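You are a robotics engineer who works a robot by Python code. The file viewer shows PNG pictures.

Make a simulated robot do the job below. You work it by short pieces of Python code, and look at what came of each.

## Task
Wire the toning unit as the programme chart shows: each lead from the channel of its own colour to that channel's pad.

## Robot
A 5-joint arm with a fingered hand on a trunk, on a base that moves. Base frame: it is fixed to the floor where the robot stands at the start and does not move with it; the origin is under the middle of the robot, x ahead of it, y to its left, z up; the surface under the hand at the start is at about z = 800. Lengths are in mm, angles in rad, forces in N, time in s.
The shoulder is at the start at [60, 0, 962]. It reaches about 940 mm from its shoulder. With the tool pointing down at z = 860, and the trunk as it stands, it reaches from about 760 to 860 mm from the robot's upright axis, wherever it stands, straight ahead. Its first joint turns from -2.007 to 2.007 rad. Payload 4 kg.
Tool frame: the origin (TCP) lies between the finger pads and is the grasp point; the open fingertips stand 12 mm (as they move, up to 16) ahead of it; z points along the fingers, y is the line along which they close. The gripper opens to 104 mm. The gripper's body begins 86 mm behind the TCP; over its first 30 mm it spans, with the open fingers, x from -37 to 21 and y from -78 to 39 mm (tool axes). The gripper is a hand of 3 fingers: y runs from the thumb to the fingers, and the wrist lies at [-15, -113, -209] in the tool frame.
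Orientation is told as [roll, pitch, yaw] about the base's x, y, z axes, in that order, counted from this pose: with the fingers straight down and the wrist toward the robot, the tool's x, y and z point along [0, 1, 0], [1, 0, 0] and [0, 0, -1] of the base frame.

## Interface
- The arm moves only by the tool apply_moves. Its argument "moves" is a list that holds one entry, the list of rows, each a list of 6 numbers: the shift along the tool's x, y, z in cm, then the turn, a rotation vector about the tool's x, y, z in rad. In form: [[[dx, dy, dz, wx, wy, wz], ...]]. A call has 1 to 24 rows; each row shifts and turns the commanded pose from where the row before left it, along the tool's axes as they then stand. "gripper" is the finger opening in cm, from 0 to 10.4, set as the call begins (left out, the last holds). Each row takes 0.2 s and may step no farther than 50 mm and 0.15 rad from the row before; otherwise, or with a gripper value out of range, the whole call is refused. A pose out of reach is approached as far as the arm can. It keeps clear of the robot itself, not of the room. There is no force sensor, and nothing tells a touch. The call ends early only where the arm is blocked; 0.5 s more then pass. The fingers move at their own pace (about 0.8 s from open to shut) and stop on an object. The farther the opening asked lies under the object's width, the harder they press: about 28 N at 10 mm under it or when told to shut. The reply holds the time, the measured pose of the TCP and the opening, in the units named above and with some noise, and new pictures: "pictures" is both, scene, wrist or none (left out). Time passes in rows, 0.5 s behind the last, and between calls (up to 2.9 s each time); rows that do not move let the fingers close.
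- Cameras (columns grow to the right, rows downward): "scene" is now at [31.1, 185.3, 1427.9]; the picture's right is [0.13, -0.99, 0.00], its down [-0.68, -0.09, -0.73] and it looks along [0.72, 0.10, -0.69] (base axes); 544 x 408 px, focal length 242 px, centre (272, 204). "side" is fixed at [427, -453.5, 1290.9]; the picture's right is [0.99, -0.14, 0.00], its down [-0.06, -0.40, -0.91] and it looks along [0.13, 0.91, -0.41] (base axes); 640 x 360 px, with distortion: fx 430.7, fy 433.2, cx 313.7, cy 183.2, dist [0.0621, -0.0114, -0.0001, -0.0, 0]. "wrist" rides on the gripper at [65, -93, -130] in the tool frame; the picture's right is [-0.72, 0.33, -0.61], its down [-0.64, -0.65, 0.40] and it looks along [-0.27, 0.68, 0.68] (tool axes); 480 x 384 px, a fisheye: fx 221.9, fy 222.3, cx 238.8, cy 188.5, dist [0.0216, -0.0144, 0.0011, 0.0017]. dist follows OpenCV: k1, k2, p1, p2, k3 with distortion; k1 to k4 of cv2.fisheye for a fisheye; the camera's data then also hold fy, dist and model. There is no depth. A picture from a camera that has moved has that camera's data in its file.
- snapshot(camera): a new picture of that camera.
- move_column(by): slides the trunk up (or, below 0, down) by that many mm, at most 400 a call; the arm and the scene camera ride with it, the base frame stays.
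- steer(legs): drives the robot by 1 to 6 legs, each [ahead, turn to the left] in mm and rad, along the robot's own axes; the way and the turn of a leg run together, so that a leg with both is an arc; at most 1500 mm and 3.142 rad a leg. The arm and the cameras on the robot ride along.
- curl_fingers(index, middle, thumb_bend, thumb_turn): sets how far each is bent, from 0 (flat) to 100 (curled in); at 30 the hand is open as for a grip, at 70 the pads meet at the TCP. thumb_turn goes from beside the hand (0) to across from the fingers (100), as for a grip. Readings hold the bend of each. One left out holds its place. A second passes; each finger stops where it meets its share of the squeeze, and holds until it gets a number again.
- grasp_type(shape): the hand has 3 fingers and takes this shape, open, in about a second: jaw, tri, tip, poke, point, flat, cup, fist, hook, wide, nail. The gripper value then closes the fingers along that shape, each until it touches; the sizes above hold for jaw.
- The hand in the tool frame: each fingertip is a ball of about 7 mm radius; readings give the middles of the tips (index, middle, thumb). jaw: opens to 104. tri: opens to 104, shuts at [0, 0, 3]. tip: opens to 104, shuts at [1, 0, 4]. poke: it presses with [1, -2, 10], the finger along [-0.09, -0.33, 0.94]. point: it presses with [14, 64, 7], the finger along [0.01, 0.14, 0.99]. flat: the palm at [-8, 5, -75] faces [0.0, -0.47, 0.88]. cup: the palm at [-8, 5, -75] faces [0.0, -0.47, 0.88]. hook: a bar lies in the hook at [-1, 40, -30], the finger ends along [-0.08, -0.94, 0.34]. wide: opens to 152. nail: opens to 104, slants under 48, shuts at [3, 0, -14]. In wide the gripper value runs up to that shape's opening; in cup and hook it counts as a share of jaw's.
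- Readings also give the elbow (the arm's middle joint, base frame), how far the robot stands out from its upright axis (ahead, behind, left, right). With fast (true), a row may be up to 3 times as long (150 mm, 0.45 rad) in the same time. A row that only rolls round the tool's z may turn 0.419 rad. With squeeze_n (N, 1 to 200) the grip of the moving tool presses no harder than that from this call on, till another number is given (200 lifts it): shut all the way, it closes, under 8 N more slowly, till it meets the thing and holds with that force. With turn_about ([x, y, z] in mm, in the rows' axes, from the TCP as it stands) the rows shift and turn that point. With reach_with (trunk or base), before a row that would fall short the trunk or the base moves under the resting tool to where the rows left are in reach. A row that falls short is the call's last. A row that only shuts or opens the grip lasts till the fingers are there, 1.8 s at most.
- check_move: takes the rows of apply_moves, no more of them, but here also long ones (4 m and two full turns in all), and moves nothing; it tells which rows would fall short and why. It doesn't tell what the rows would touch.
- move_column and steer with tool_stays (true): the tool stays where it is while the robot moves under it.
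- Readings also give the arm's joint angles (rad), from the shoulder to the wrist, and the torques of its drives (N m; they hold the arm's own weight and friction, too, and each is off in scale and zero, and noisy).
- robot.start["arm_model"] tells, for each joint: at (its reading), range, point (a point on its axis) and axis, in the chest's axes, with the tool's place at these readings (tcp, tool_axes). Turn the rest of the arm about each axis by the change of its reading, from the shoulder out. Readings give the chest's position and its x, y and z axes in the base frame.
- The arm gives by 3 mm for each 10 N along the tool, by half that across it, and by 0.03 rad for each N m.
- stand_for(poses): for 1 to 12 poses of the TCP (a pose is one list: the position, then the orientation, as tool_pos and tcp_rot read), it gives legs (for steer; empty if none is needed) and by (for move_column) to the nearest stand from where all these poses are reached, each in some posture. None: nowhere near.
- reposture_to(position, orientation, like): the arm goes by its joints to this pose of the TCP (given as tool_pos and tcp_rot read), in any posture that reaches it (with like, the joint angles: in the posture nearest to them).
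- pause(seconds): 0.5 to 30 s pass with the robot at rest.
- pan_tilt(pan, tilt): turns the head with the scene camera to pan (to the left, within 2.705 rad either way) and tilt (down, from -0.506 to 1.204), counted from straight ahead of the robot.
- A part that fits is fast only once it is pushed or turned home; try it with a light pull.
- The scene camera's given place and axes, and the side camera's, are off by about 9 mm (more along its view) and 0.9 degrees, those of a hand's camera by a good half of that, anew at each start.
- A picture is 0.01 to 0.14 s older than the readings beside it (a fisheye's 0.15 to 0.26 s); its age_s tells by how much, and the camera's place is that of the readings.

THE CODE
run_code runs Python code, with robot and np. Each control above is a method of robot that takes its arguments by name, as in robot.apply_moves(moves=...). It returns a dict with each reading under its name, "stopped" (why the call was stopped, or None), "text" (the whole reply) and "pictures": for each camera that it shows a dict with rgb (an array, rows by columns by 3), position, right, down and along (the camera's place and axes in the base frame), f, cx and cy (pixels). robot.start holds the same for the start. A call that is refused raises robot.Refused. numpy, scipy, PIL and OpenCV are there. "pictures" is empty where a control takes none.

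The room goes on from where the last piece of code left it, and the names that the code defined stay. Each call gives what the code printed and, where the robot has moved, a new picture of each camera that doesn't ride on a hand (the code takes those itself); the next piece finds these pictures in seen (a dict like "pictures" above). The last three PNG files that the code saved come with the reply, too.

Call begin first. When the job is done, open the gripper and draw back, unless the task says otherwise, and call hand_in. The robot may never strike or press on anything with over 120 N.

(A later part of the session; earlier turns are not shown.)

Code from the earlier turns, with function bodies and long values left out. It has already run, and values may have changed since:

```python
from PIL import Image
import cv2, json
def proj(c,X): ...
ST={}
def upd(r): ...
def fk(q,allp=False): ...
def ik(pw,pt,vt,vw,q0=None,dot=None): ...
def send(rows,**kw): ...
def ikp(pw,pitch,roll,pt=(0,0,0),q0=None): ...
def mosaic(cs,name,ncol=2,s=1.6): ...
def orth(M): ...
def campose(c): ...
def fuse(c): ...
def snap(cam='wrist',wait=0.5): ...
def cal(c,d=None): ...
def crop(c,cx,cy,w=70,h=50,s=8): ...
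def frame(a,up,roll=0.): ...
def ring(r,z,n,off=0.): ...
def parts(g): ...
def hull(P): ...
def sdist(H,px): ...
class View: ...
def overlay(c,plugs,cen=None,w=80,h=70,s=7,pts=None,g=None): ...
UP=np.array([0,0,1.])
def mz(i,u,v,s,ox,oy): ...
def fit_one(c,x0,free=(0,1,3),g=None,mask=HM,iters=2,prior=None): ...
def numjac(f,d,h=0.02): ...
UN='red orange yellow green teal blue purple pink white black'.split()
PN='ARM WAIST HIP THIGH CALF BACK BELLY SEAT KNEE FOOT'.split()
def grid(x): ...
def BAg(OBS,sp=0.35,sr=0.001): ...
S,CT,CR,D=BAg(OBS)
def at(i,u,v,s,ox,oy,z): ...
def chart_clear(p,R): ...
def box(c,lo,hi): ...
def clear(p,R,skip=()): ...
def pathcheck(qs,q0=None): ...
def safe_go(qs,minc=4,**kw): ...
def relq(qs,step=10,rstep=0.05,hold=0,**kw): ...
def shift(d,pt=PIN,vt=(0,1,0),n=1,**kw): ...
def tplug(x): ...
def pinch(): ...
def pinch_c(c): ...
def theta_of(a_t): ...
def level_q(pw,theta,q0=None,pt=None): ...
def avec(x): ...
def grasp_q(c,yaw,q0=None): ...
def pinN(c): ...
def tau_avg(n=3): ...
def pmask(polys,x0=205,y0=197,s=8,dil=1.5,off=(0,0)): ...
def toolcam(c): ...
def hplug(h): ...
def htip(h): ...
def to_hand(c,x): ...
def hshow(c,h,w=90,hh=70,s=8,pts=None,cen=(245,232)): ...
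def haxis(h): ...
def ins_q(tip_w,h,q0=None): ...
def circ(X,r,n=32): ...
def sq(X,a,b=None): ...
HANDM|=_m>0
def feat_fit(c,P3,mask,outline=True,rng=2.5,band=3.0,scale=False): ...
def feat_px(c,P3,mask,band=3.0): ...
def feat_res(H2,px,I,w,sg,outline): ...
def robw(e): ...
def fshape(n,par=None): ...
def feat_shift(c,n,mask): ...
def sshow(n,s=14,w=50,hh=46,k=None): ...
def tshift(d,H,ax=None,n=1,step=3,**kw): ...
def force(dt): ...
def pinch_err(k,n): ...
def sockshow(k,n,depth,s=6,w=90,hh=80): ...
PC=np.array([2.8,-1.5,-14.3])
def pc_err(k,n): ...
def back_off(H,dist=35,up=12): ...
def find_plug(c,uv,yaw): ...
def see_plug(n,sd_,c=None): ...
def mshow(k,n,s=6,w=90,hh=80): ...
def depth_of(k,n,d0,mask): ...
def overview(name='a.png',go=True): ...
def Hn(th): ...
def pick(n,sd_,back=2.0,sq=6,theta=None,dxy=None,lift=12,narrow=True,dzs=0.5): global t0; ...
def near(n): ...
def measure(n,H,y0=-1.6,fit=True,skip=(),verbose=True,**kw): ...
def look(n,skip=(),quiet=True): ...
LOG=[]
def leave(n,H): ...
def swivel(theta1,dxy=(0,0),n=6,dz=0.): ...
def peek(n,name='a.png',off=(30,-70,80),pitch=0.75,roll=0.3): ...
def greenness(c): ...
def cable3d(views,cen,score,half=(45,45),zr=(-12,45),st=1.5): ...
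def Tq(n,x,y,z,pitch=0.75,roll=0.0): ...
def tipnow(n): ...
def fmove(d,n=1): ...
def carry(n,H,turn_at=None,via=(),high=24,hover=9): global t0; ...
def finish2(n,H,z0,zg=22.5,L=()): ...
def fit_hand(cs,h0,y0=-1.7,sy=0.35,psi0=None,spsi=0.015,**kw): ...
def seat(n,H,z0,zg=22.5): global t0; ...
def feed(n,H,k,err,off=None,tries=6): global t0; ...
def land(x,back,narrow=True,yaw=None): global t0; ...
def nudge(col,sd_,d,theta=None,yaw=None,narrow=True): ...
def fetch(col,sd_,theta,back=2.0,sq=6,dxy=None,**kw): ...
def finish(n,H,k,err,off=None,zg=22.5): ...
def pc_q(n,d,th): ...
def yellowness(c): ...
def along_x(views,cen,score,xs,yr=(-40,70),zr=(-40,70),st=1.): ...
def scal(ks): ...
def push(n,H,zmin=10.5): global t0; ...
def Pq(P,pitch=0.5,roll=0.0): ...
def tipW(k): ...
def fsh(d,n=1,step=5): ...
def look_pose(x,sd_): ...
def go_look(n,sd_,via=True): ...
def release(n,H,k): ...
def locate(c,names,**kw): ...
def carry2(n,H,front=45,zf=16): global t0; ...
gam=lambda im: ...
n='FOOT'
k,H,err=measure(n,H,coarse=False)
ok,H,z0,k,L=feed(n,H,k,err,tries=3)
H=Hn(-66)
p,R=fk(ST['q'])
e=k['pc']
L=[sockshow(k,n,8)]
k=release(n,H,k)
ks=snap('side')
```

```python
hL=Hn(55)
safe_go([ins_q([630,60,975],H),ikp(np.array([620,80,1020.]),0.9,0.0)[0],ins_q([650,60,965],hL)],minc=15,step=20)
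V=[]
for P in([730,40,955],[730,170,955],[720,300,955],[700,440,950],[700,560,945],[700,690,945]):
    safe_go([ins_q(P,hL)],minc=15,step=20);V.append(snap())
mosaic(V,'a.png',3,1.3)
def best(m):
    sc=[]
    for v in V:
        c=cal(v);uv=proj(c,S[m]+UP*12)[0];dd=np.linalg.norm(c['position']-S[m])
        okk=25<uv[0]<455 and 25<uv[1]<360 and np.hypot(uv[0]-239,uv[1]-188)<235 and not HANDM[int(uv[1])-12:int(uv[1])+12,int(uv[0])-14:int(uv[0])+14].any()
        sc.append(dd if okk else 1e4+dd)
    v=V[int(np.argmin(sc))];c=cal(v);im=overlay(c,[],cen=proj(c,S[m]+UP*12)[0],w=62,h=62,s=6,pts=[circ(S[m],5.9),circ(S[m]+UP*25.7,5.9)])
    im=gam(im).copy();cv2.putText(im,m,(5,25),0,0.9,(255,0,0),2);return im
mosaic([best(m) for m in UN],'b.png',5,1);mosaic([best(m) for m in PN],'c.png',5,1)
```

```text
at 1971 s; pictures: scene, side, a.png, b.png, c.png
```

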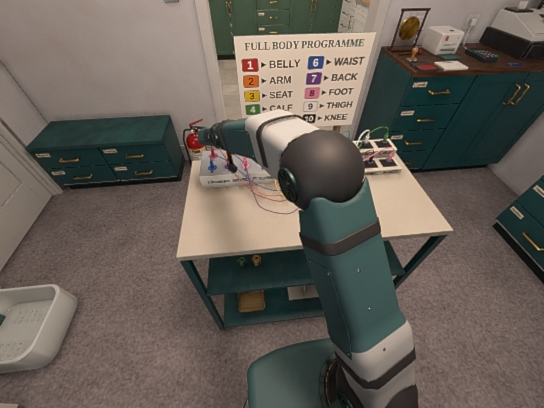

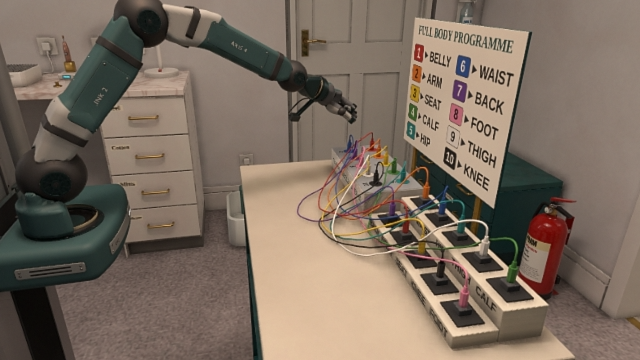

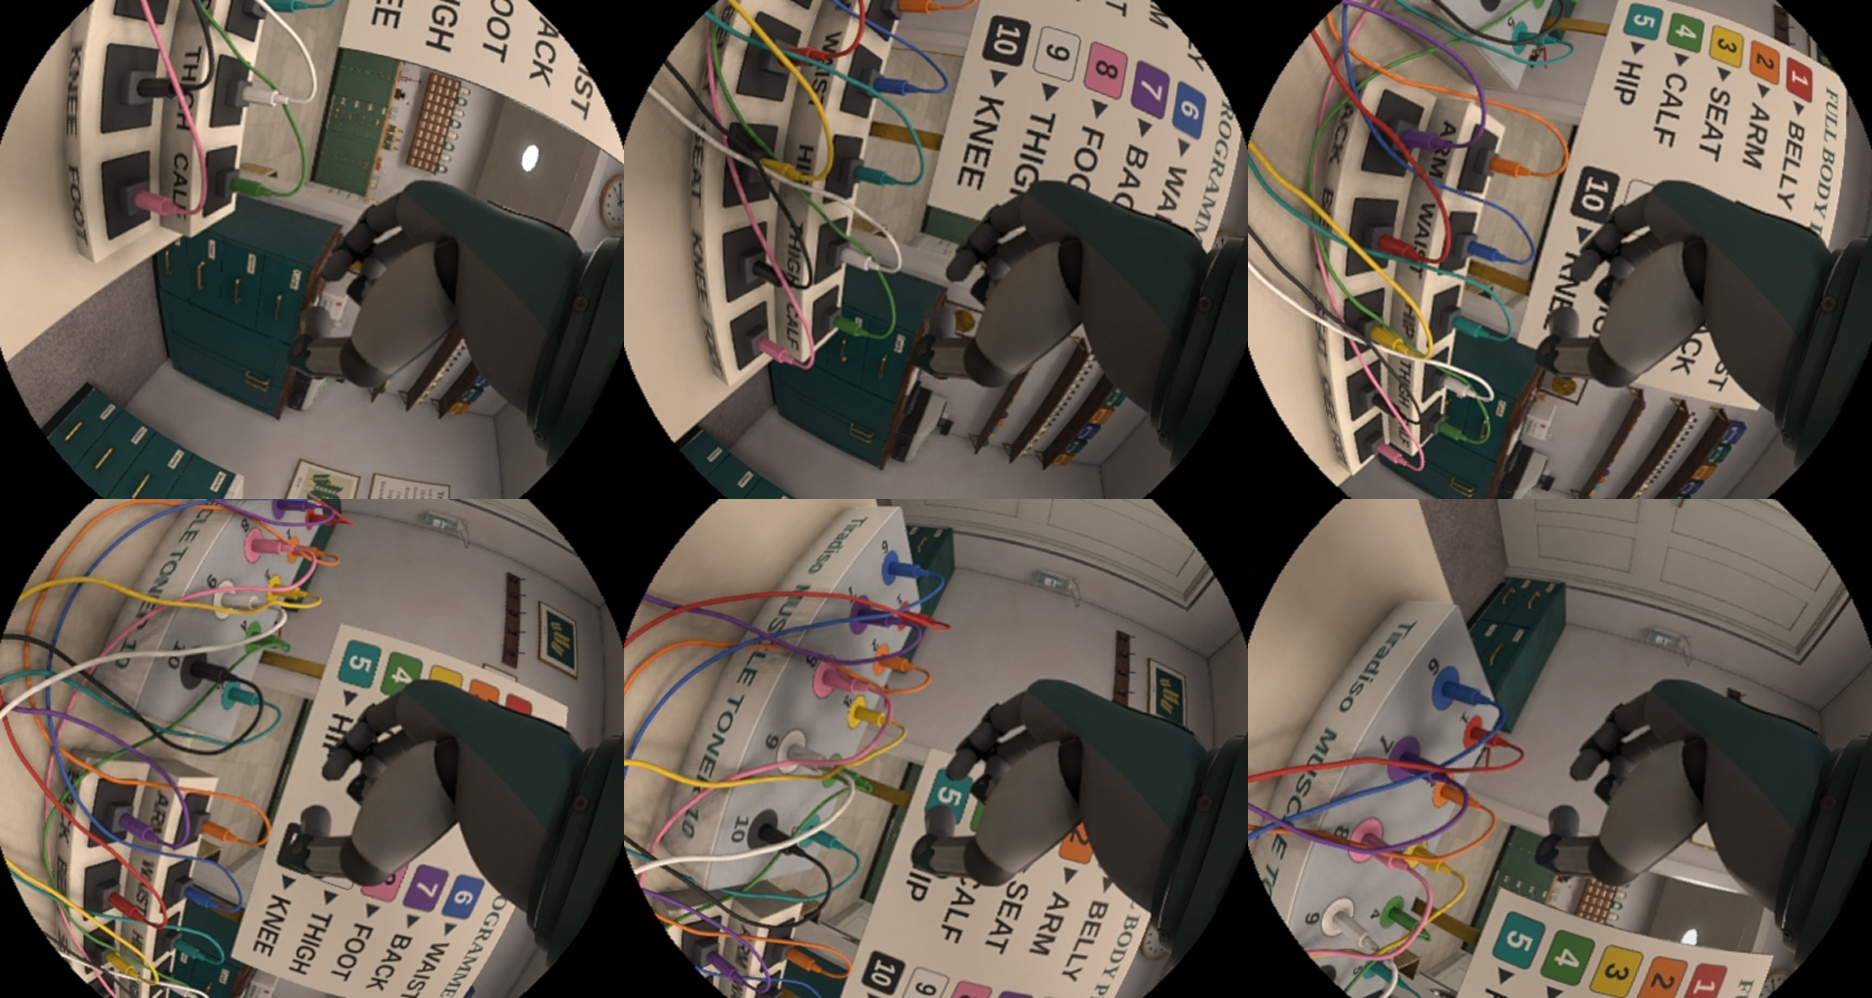

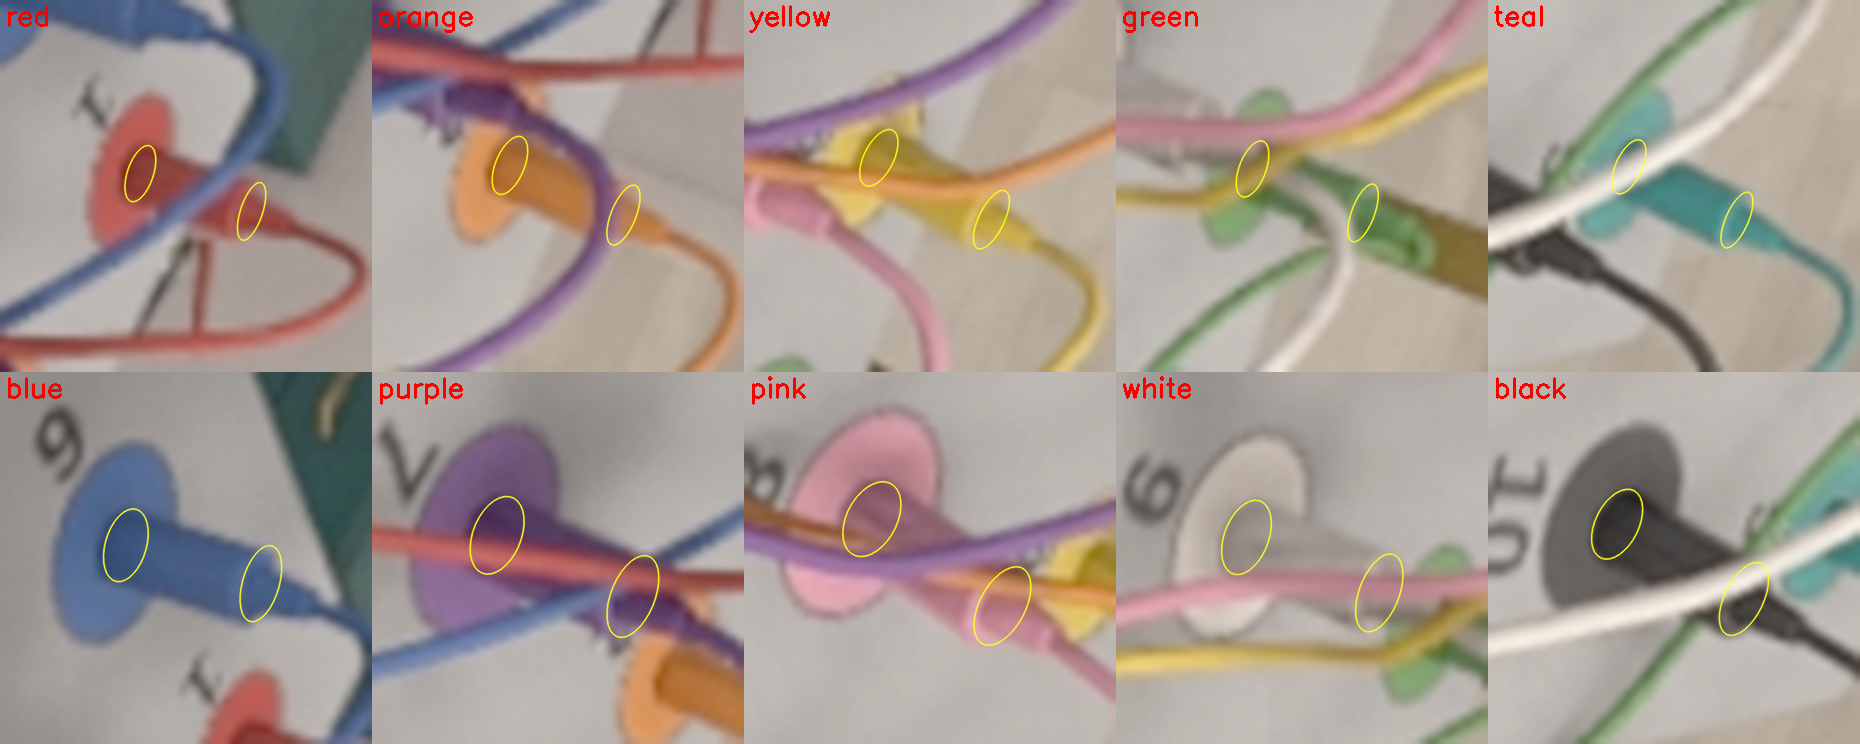

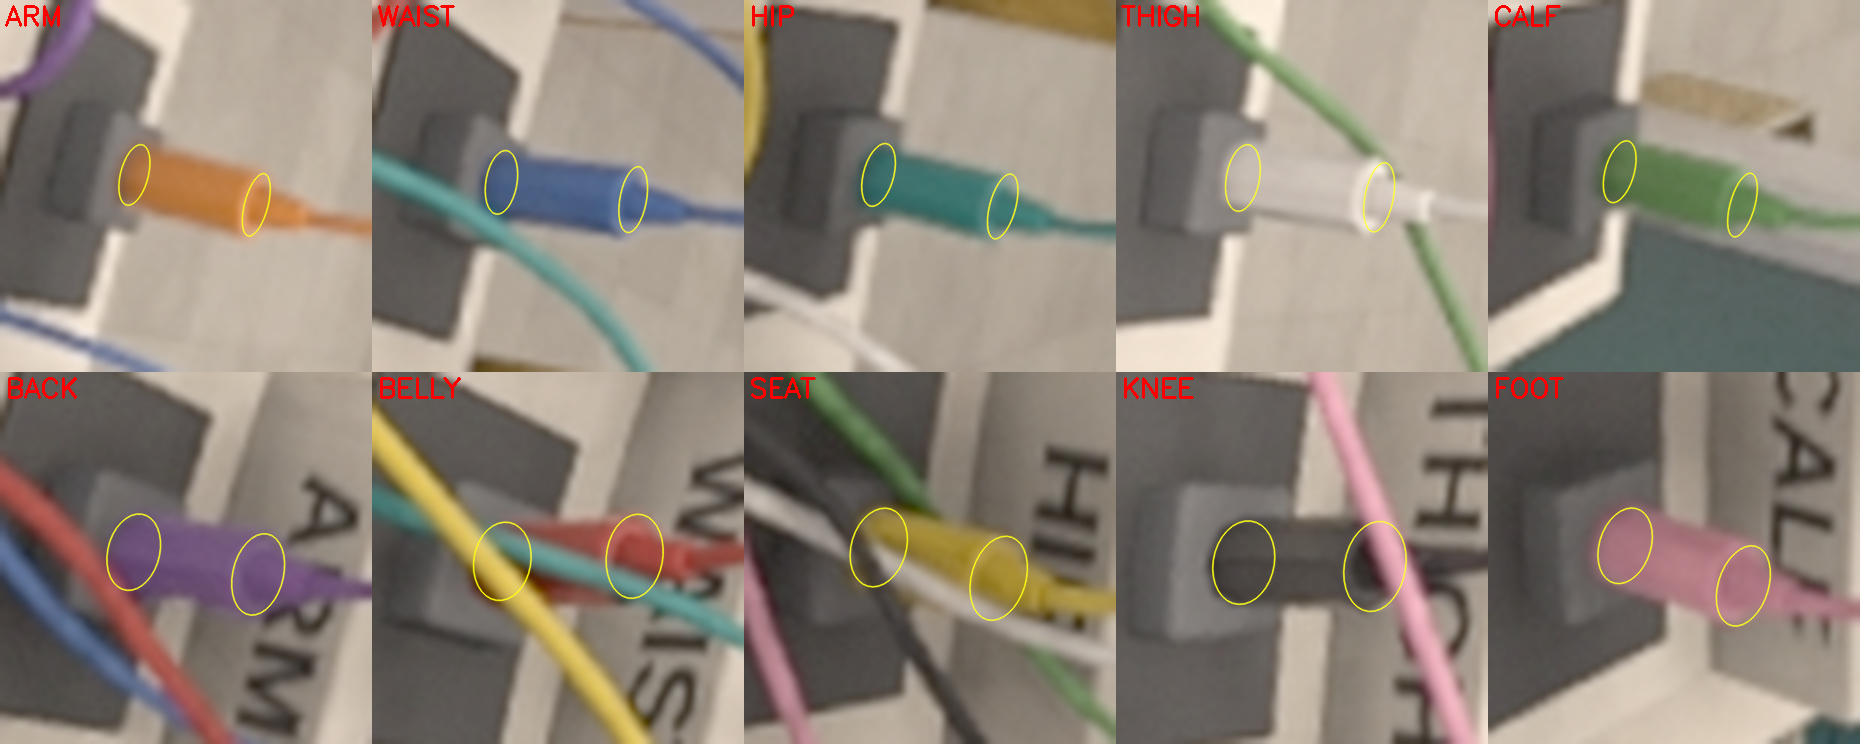

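```python
ims=[]
for m,i in(('green',5),('green',3),('yellow',4),('purple',4),('BELLY',3)):
    c=cal(V[i]);ims.append(gam(overlay(c,[],cen=proj(c,S[m]+UP*12)[0],w=62,h=62,s=6,pts=[circ(S[m],5.9),circ(S[m]+UP*25.7,5.9)])))
mosaic(ims,'a.png',5,1)
safe_go([ins_q([600,720,1000],hL),ikp(np.array([470,760,1060.]),0.9,-0.3)[0]],minc=15,step=20)
upd(robot.grasp_type(shape='jaw'));send([[0.]*6]*4,gripper=10.0,squeeze_n=200)
upd(robot.pause(seconds=3));print(ST['p'].round(0),ST['r']['width'])
ks=snap('side');kc=snap('scene')
Image.fromarray(ks['rgb'][100:355,285:575]).resize((1160,1020),Image.LANCZOS).save('b.png')
Image.fromarray(kc['rgb'][25:245,180:430]).resize((1250,1100),Image.LANCZOS).save('c.png')
```

```text
[ 470.  761. 1062.] 94.9
at 1981 s; pictures: scene, side, a.png, b.png, c.png
```

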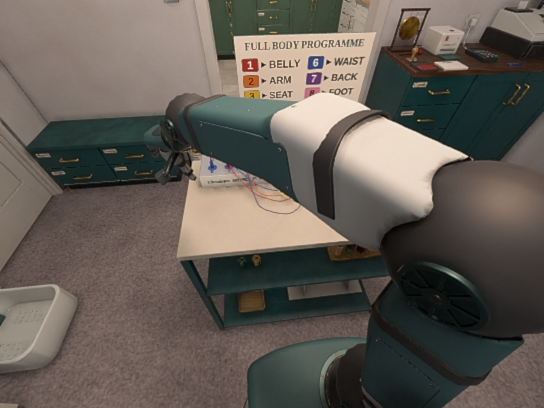

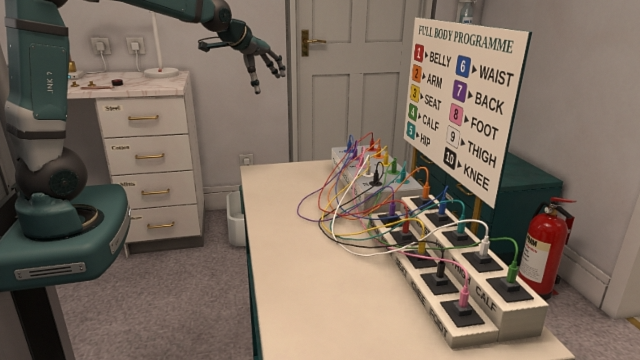

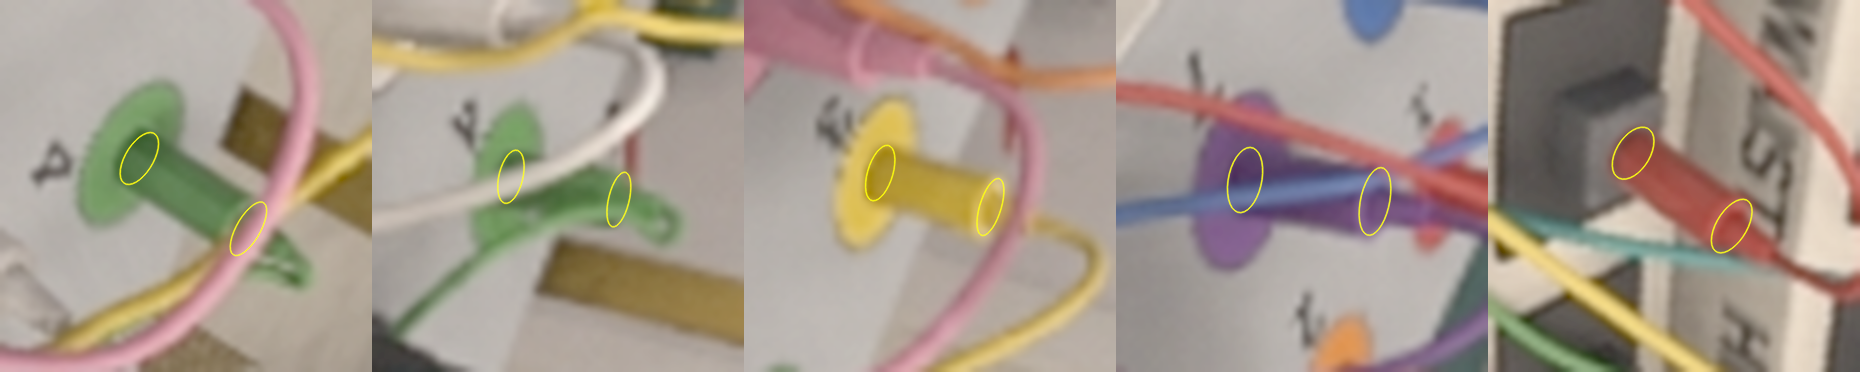

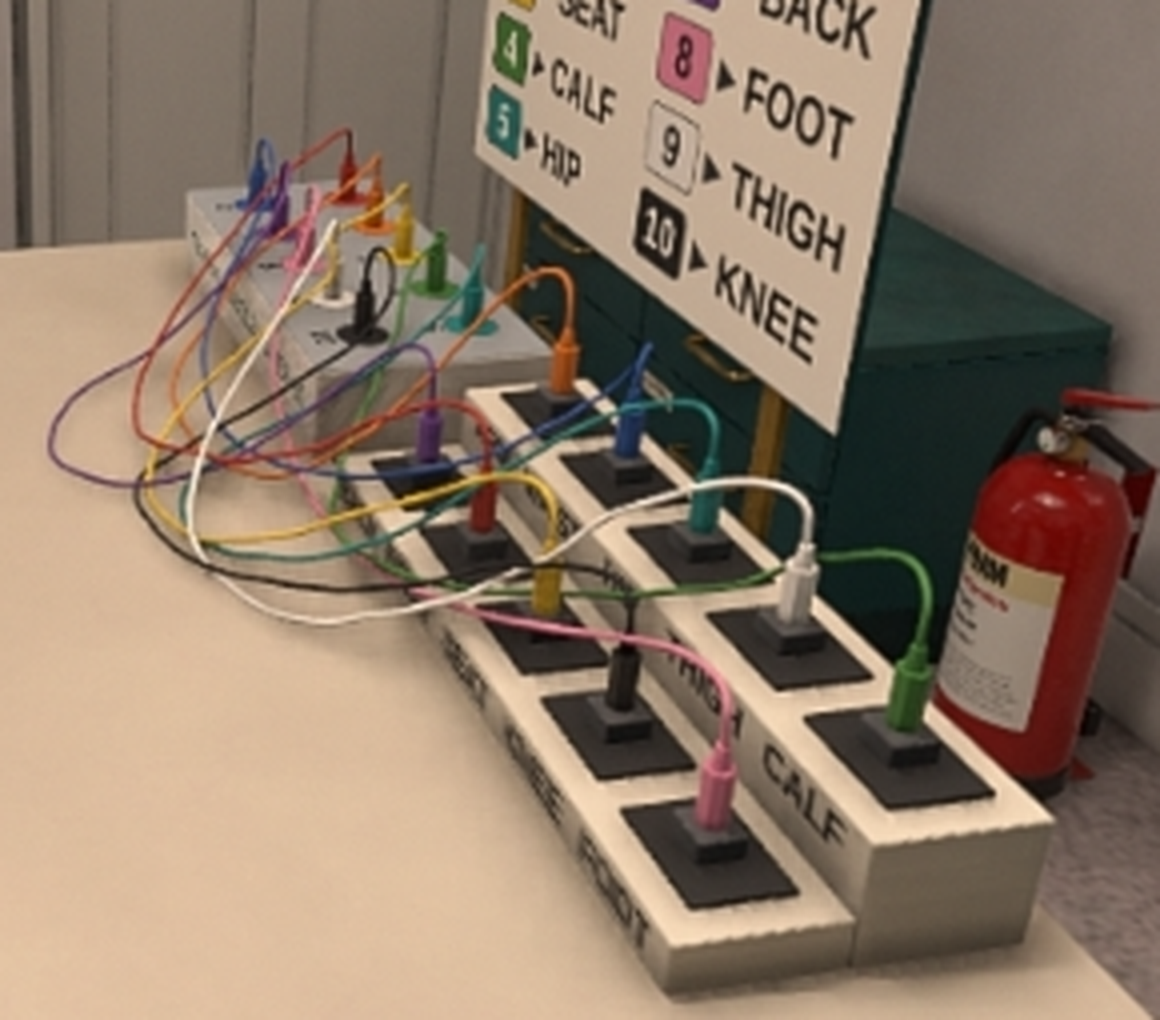

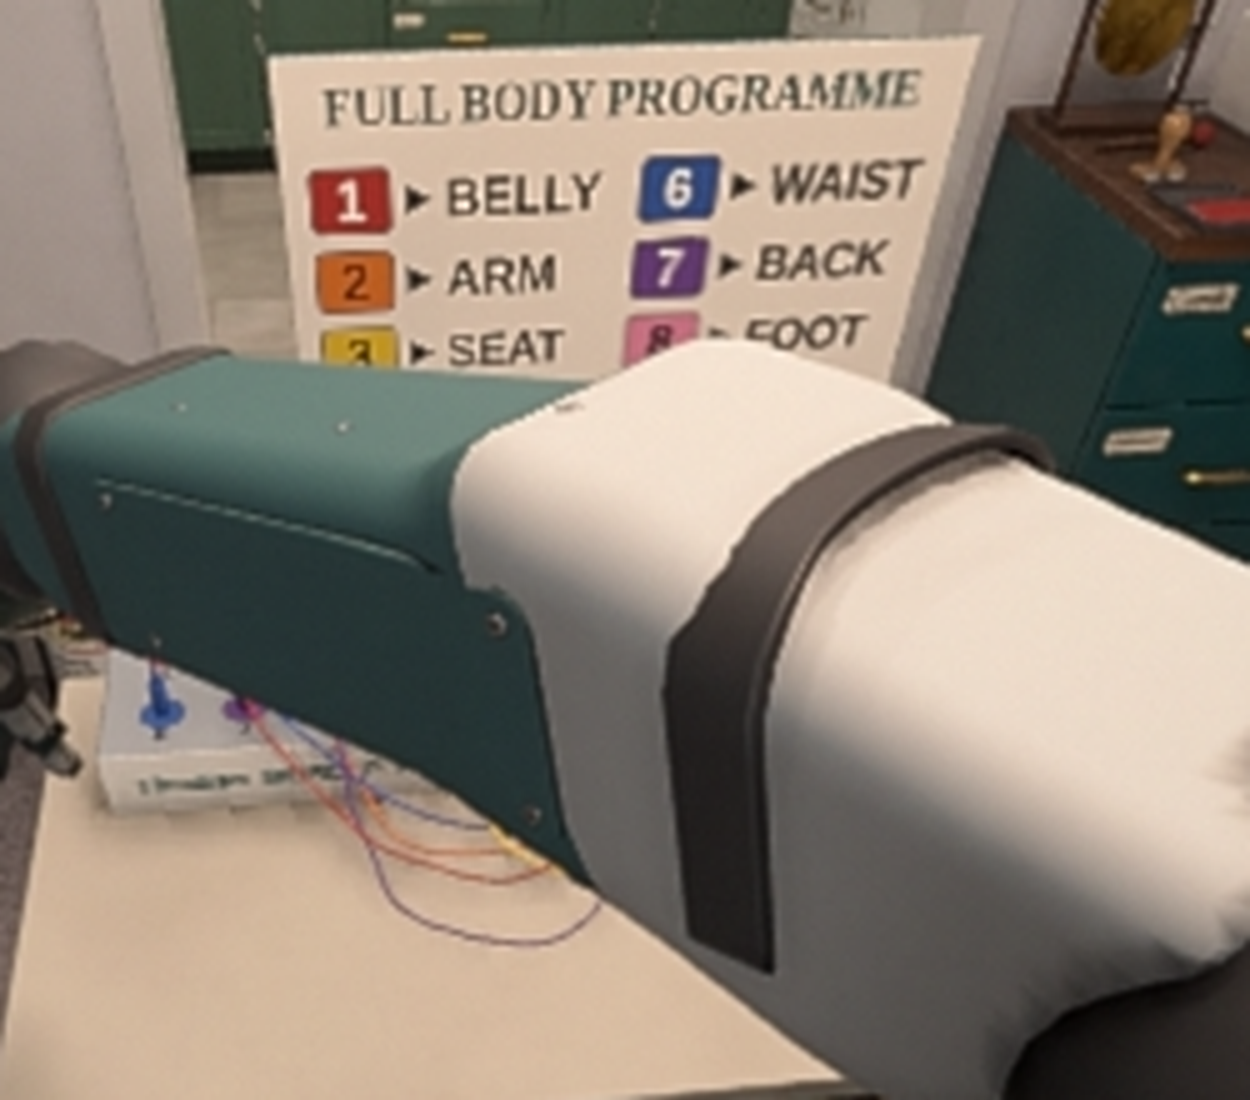

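Request:
hand_in()

```text
Handed in.
```

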